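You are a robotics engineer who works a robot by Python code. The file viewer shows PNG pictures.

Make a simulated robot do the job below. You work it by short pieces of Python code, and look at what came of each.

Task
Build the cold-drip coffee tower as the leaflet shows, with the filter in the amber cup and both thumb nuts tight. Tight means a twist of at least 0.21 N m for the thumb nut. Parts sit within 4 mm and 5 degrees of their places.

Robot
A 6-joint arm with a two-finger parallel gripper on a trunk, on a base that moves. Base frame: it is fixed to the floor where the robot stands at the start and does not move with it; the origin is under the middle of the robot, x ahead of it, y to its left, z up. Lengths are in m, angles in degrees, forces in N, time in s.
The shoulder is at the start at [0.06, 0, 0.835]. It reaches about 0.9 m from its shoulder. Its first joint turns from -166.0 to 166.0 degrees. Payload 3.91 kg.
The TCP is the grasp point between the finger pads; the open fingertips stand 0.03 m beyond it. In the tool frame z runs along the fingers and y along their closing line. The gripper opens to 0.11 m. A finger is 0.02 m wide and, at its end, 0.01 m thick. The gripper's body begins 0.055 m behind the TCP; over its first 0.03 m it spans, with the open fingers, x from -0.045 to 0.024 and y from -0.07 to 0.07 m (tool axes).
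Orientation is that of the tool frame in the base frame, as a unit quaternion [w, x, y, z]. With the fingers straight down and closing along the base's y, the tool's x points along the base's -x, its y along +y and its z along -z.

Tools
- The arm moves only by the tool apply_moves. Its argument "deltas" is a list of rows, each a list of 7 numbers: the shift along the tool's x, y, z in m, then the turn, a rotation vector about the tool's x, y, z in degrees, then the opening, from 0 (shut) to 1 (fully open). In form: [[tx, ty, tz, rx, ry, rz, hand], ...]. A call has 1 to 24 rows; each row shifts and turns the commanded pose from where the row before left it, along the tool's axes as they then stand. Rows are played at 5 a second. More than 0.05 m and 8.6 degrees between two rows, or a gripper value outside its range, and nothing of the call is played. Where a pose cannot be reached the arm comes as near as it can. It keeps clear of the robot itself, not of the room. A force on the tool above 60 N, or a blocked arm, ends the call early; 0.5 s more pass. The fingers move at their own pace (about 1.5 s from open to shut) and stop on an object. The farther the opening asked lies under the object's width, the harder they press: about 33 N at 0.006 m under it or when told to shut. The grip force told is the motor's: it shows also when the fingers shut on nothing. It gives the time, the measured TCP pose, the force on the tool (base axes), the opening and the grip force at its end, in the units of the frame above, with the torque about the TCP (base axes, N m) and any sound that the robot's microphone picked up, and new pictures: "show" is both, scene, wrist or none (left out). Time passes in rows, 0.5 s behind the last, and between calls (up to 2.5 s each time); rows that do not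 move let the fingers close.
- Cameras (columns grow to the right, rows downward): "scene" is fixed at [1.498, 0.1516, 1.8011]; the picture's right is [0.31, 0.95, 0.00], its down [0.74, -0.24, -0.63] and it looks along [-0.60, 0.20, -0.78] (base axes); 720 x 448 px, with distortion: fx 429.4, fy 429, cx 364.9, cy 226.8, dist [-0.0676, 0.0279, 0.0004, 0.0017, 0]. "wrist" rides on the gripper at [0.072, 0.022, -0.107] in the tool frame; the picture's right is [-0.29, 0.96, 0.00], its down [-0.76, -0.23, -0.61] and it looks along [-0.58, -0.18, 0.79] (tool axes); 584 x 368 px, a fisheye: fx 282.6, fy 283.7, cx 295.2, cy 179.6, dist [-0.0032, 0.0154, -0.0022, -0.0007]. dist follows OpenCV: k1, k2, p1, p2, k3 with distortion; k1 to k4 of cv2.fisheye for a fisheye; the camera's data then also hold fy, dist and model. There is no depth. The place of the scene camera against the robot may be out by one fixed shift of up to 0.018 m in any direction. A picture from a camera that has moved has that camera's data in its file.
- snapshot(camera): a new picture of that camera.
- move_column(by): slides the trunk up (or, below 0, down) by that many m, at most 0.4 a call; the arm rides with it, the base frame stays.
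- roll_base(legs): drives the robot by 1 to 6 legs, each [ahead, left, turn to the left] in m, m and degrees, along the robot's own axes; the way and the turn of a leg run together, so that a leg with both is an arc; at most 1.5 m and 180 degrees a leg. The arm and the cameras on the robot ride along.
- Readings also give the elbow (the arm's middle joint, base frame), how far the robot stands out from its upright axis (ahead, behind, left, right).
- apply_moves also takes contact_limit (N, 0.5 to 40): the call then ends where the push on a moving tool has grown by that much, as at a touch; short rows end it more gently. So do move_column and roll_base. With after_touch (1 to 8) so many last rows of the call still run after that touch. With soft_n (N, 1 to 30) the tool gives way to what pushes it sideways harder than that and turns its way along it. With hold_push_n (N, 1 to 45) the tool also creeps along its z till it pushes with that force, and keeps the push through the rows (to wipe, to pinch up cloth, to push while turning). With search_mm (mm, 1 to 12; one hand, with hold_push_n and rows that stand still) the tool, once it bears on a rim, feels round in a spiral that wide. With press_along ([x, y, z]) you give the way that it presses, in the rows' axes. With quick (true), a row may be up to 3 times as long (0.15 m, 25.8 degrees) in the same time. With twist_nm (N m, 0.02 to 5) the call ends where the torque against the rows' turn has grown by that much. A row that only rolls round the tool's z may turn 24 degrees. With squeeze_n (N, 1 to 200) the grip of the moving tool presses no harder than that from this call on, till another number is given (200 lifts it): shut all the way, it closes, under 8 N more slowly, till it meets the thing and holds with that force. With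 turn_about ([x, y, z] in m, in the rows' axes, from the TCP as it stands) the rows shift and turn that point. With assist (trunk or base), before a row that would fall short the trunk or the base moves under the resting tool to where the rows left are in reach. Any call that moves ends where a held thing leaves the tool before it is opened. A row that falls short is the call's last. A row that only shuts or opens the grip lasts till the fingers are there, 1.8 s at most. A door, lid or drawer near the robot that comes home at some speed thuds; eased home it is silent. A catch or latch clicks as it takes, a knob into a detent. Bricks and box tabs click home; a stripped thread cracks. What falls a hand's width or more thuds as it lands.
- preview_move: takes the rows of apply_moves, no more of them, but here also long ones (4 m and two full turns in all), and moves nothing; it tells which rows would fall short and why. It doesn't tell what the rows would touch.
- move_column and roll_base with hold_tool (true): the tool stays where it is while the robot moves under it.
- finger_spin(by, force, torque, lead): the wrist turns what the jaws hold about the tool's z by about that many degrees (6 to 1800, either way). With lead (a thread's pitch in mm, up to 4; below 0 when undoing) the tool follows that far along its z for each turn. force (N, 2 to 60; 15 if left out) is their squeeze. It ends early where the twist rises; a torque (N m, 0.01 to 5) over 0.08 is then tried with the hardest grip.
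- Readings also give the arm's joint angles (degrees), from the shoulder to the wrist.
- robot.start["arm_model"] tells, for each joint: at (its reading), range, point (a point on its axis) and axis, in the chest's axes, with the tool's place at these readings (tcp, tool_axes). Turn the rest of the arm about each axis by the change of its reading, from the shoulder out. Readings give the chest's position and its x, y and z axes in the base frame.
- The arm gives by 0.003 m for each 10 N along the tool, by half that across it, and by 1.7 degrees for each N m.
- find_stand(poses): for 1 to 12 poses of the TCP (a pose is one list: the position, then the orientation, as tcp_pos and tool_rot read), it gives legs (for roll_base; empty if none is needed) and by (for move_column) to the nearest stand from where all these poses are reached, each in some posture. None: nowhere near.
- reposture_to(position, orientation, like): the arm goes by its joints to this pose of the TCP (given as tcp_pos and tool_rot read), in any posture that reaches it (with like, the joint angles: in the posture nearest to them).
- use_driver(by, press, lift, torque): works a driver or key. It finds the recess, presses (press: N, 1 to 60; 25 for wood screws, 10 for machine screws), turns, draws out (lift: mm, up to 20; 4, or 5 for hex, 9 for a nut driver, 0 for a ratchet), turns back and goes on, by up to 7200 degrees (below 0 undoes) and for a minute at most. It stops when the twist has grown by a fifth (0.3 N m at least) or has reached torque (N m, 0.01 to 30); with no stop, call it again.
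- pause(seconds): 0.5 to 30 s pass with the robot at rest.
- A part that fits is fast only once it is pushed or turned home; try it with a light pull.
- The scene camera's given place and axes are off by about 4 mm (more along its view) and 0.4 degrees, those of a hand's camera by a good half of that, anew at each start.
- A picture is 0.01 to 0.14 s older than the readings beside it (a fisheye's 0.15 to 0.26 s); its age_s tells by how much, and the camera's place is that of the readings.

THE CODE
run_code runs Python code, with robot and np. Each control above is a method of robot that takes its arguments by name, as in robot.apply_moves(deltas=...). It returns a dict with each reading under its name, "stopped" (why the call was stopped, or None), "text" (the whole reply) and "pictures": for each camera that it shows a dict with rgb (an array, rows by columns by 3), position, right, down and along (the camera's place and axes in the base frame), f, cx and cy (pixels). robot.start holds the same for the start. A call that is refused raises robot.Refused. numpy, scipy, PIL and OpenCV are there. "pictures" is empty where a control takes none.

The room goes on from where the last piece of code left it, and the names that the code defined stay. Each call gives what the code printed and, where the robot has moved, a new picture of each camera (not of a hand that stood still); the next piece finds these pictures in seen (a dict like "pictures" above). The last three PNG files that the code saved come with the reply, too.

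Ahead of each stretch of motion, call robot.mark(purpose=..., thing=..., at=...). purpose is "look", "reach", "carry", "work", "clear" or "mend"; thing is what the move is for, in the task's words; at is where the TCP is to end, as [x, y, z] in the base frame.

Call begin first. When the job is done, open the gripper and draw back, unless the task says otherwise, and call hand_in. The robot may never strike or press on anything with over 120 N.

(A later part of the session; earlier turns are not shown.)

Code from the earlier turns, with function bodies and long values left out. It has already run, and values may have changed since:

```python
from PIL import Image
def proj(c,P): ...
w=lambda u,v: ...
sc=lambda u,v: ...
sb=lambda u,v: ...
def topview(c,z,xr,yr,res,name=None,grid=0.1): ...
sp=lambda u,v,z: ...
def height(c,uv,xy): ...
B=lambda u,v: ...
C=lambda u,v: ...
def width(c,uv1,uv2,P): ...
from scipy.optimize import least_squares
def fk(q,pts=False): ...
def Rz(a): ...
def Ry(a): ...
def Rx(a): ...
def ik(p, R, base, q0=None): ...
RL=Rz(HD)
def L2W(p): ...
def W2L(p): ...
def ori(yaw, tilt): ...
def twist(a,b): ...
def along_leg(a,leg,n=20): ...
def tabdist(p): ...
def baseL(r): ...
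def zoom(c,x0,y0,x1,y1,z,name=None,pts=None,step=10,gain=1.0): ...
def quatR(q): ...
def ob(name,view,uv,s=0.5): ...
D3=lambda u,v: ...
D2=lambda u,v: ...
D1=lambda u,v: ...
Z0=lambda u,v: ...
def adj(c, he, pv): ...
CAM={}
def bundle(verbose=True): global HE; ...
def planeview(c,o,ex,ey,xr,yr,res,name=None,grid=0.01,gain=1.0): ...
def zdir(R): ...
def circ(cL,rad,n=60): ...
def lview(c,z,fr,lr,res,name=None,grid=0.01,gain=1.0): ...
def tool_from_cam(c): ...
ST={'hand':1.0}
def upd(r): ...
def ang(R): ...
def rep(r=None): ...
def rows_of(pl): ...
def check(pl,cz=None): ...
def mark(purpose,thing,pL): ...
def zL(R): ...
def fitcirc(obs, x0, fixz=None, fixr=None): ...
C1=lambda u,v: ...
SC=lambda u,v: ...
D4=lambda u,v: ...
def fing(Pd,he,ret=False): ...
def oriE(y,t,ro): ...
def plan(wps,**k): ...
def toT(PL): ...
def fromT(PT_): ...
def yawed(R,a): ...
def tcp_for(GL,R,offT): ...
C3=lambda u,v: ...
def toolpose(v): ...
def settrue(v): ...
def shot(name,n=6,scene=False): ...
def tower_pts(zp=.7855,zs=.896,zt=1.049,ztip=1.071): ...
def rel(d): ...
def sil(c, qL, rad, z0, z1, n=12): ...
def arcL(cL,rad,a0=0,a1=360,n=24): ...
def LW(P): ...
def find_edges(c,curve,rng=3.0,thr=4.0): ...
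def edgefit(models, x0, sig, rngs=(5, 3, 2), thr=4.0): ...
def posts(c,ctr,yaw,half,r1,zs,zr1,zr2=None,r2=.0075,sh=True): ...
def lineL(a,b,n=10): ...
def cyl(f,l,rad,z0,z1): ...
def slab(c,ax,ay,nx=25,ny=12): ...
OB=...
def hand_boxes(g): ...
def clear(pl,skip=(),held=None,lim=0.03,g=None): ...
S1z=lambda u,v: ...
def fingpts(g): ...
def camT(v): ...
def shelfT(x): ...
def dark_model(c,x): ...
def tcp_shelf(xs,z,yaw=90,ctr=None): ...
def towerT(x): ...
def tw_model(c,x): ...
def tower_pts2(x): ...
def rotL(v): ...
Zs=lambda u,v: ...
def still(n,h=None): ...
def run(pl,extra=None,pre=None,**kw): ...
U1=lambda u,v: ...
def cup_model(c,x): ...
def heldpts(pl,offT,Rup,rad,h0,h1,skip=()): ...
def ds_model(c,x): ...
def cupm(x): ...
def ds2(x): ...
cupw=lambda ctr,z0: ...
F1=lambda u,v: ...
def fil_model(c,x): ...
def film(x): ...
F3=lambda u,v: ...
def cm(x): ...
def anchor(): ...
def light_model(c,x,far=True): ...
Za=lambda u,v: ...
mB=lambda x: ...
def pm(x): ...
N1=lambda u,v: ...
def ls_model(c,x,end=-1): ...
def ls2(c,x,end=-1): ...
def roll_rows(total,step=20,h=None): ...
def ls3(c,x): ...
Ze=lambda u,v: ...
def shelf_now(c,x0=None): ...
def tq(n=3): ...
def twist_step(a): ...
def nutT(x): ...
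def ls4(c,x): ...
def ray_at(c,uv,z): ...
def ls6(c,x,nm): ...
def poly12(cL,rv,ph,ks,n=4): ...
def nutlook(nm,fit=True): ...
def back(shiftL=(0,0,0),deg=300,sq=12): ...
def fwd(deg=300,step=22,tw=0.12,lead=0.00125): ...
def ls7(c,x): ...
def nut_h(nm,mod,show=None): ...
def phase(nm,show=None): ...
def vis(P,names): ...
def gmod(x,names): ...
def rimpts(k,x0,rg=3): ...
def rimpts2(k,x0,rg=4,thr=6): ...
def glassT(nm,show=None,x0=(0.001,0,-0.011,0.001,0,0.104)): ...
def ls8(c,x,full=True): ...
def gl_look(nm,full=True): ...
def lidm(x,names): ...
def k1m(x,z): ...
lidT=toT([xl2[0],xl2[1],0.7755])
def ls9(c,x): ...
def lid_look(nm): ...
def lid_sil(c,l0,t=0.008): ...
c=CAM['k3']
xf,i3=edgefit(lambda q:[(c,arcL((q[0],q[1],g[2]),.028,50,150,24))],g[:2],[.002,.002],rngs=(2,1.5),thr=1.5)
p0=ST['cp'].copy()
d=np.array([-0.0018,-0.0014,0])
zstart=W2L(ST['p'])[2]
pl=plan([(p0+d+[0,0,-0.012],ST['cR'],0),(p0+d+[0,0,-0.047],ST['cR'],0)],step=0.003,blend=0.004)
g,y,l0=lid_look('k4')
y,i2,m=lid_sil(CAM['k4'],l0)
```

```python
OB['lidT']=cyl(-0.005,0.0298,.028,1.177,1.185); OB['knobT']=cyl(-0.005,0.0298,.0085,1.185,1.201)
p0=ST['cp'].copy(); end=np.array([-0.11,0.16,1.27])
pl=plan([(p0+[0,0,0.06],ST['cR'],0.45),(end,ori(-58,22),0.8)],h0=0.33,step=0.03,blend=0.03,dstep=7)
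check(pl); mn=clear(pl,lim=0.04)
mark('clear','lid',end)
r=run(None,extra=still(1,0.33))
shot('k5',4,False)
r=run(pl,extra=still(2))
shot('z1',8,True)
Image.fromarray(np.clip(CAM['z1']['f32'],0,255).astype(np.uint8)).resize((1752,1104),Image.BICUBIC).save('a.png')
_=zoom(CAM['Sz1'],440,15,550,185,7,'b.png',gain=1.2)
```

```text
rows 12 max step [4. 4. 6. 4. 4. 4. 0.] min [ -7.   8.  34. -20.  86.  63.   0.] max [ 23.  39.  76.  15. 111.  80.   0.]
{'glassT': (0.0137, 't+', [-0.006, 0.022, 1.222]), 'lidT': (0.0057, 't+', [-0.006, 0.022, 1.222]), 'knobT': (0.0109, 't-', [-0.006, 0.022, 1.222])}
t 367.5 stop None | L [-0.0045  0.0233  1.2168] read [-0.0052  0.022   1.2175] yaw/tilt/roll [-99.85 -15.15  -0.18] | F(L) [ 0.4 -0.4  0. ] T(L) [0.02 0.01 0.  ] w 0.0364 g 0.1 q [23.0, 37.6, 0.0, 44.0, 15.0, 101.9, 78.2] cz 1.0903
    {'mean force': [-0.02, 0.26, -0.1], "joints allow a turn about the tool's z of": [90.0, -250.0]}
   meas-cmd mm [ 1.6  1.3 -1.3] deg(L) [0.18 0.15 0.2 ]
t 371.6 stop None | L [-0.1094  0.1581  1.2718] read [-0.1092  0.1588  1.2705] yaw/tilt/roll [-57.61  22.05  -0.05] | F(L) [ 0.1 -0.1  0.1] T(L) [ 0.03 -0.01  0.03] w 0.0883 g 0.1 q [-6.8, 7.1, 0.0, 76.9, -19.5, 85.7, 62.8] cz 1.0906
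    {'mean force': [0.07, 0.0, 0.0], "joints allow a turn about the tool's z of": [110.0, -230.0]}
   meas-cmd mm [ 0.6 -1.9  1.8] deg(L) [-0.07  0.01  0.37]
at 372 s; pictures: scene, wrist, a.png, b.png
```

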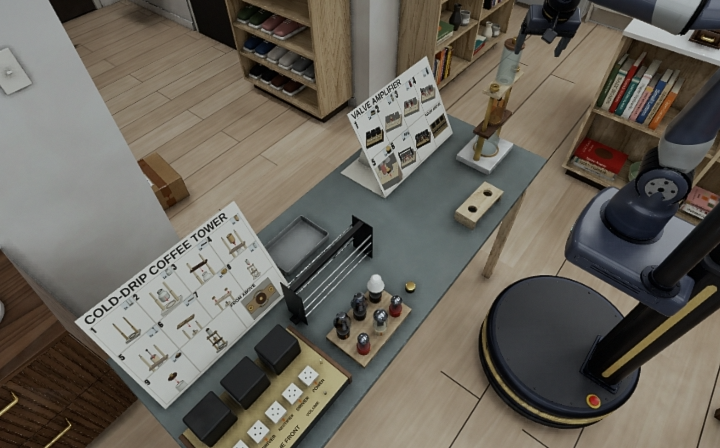

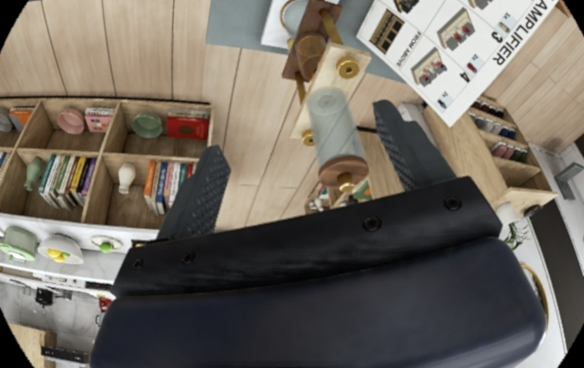

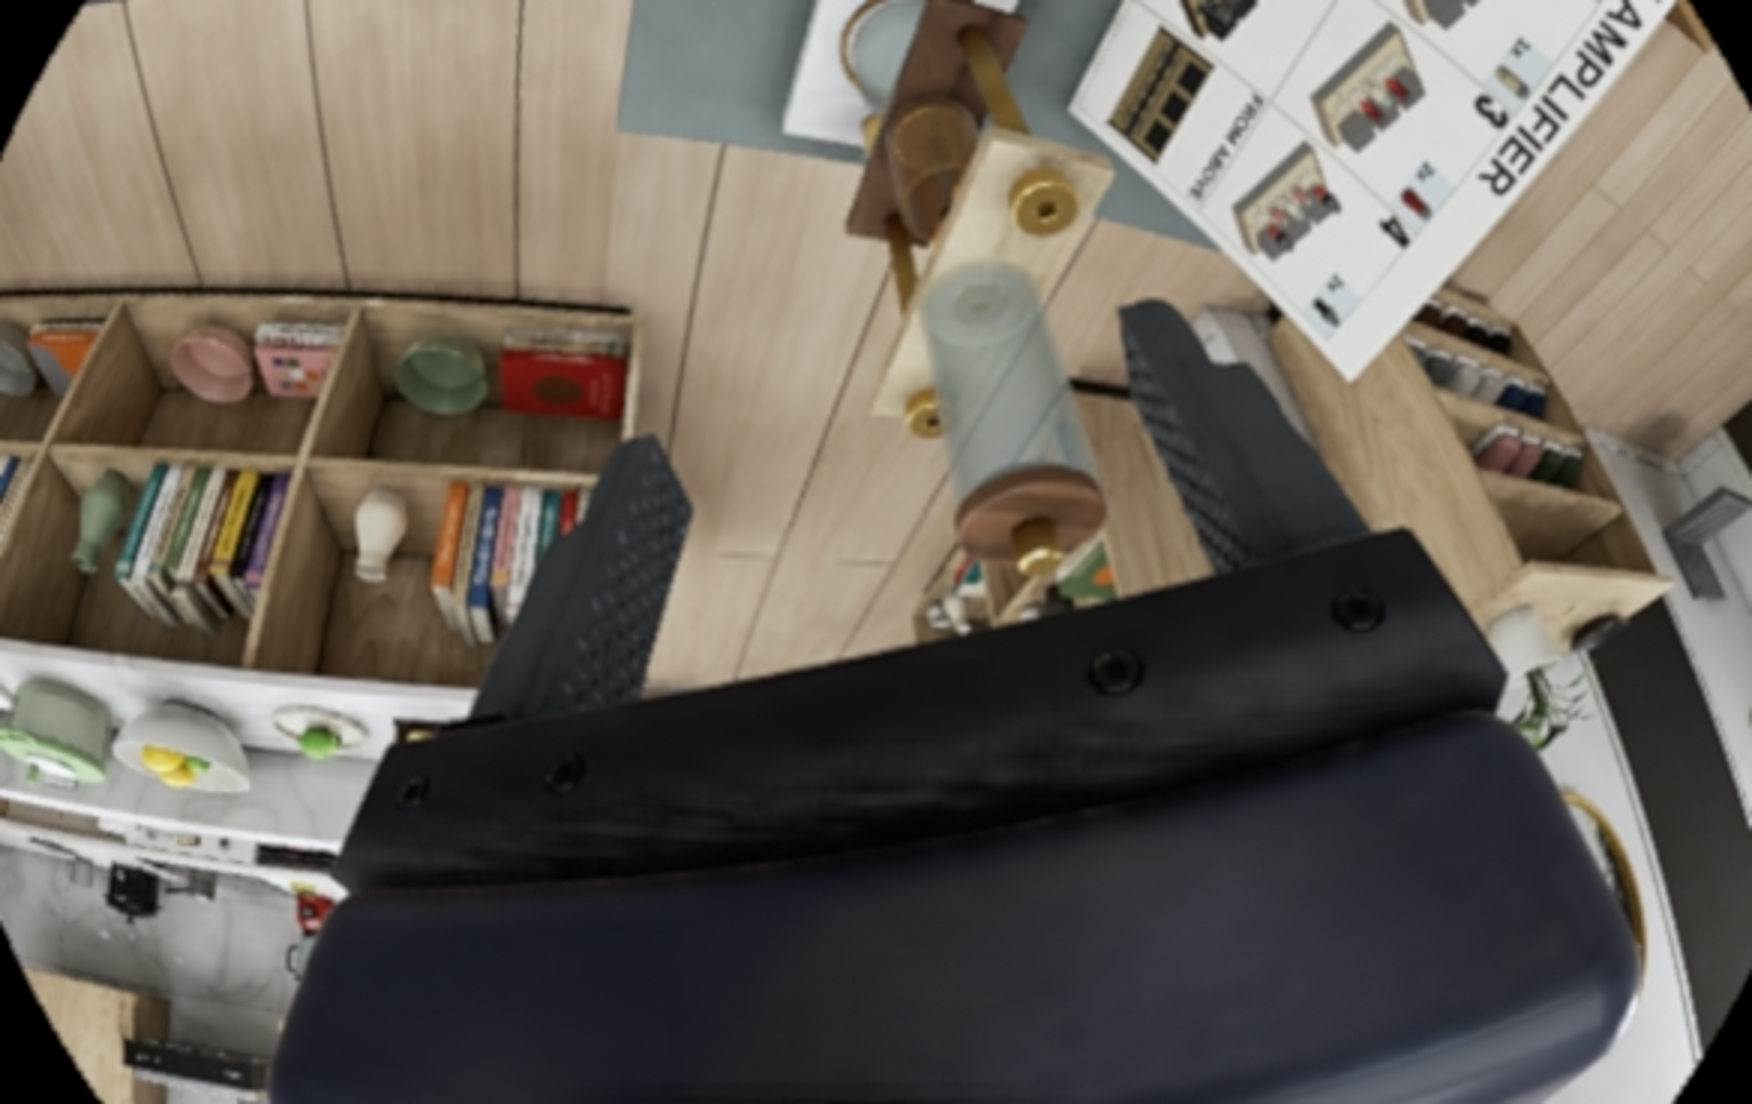

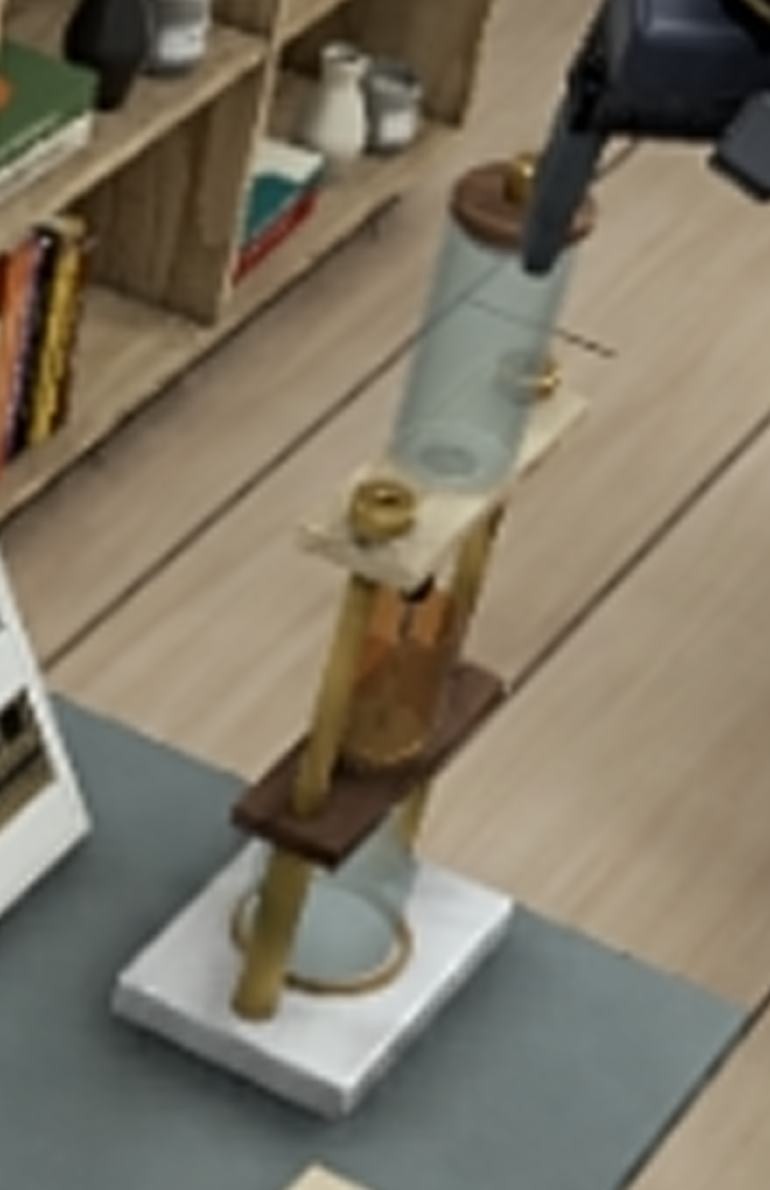

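```python
c=CAM['z1']
def lsz(x):
    T=towerT(x)
    return [(c,T(lineL((-.028,-.08,-.0105),(-.028,-.03,-.0105),12))),(c,T(lineL((.028,.01,0),(.028,.08,0),20))),(c,T(lineL((.026,.085,-.0105),(-.026,.085,-.0105),16))),(c,T(lineL((-.028,.03,-.0105),(-.028,.08,-.0105),12))),(c,T(arcL((-.0005,.0677,.015),.0137,200,390,14)))]
x,info=edgefit(lsz,[-0.003,0.029,1.0612,-0.006],[.004,.004,.002,.008],rngs=(4,3,2,1.5),thr=2.5); print(np.round(x,4),info)
T=towerT(x); g=T([[0,0,0]])[0]
pts=[(LW(cv),(255,0,0)) for _,cv in lsz(x)]+[(LW(arcL(g,.028,n=50)),(0,255,0)),(LW(arcL(g+[0,0,.1159],.028,n=50)),(0,0,255)),(LW(arcL(g+[0,0,.1235],.028,n=50)),(255,255,0)),(LW(arcL(g+[0,0,.139],.008,n=20)),(255,0,255)),(LW(arcL([g[0],g[1],0.909],.027,n=40)),(0,255,255))]
_=zoom(c,260,0,400,205,6,'a.png',pts)
A=CAM['S']['f32'] if 'f32' in CAM['S'] else CAM['S']['rgb'].astype(np.float32); B=CAM['Sz1']['f32']
Image.fromarray(np.vstack([np.clip(A,0,255).astype(np.uint8),np.clip(B,0,255).astype(np.uint8),np.clip(np.abs(A*B.mean()/A.mean()-B)*3,0,255).astype(np.uint8)])).save('b.png')
```

```text
[-0.001   0.0289  1.0664  0.0318] {'n': 74, 'med': 0.25, 'out': 2}
at 372 s; pictures: a.png, b.png
```

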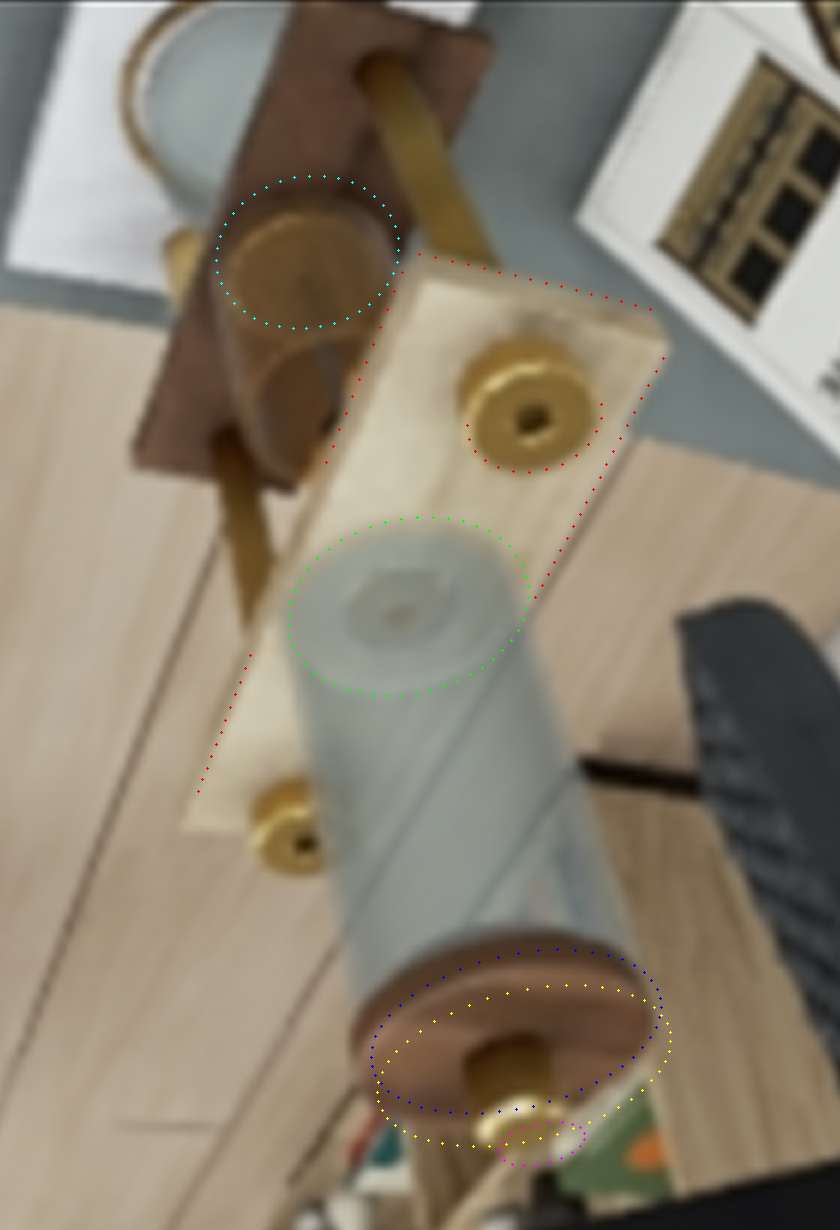

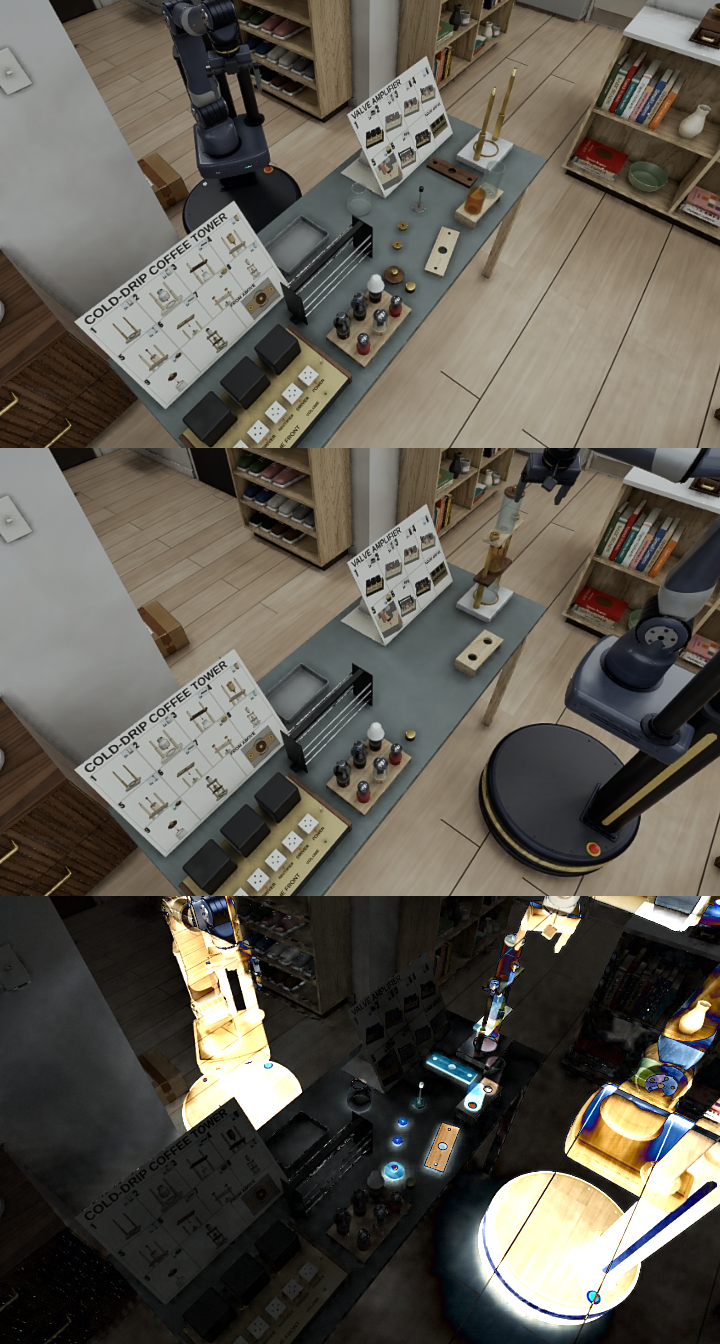

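```python
uvA=np.array([260+532/6,415/6]); uvB=np.array([260+304/6,843/6])
s=least_squares(lambda q: np.r_[(proj(c,LW(towerT([q[0],q[1],1.0612,q[2]])([[-.0005,.0677,.015],[0,-.068,.015]])))-[uvA,uvB]).ravel(),(q[2]+.006)/.01],[-0.003,0.029,-0.006],x_scale=1e-3); print(np.round(s.x,4),np.round(s.fun,2))
g=np.array([s.x[0],s.x[1],1.0612])
cp=W2L(c['position']); az=np.degrees(np.arctan2(cp[1]-g[1],cp[0]-g[0]))
def lz(y): return [(c,arcL((y[0],y[1],y[2]-0.008),.0283,az-70,az+70,24)),(c,arcL((y[0],y[1],y[2]),.0283,az+85,az+150,10)),(c,arcL((y[0],y[1],y[2]),.0283,az-150,az-85,10))]
y,info=edgefit(lz,[g[0]-.001,g[1]+.001,1.1845],[.003,.003,.003],rngs=(3,2,1.5),thr=3); print('lid',np.round(y,4),info,'lid - shelf centre mm',np.round((y-g)*1e3,1))
pts=[(LW(cv),(255,0,0)) for _,cv in lz(y)]+[(LW(arcL(g,.028,n=50)),(0,255,0))]+[(LW(l_),(0,0,255)) for l_ in sil(c,g,.028,1.0612,1.177,14)]+[(LW(arcL([g[0],g[1],0.909],.027,n=40)),(0,255,255))]
_=zoom(c,260,0,400,205,6,'a.png',pts)
```

```text
[-0.0011  0.025  -0.0084] [-0.39  0.6   0.41 -1.01 -0.24]
lid [-0.002   0.0258  1.184 ] {'n': 43, 'med': 0.29, 'out': 1} lid - shelf centre mm [ -0.9   0.8 122.8]
at 372 s; pictures: a.png
```

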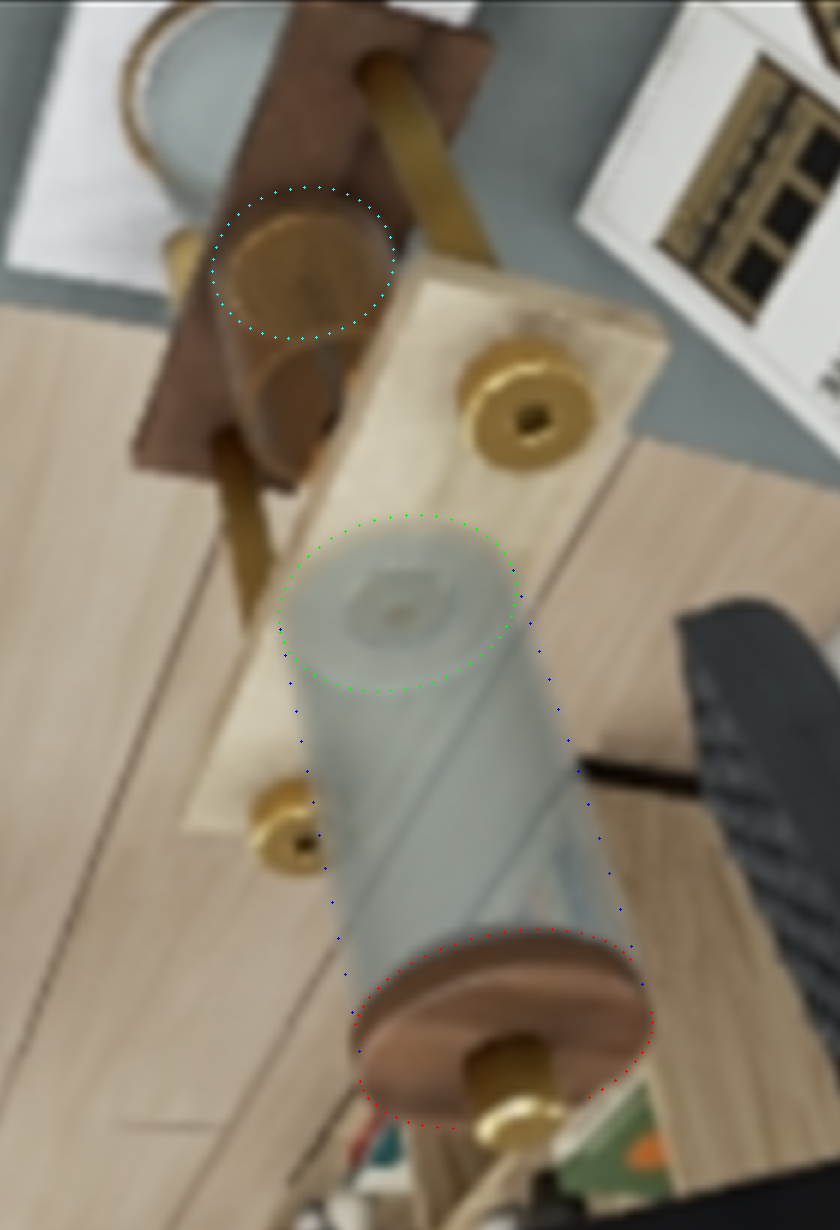

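Request:
hand_in()

```text
Handed in.
```

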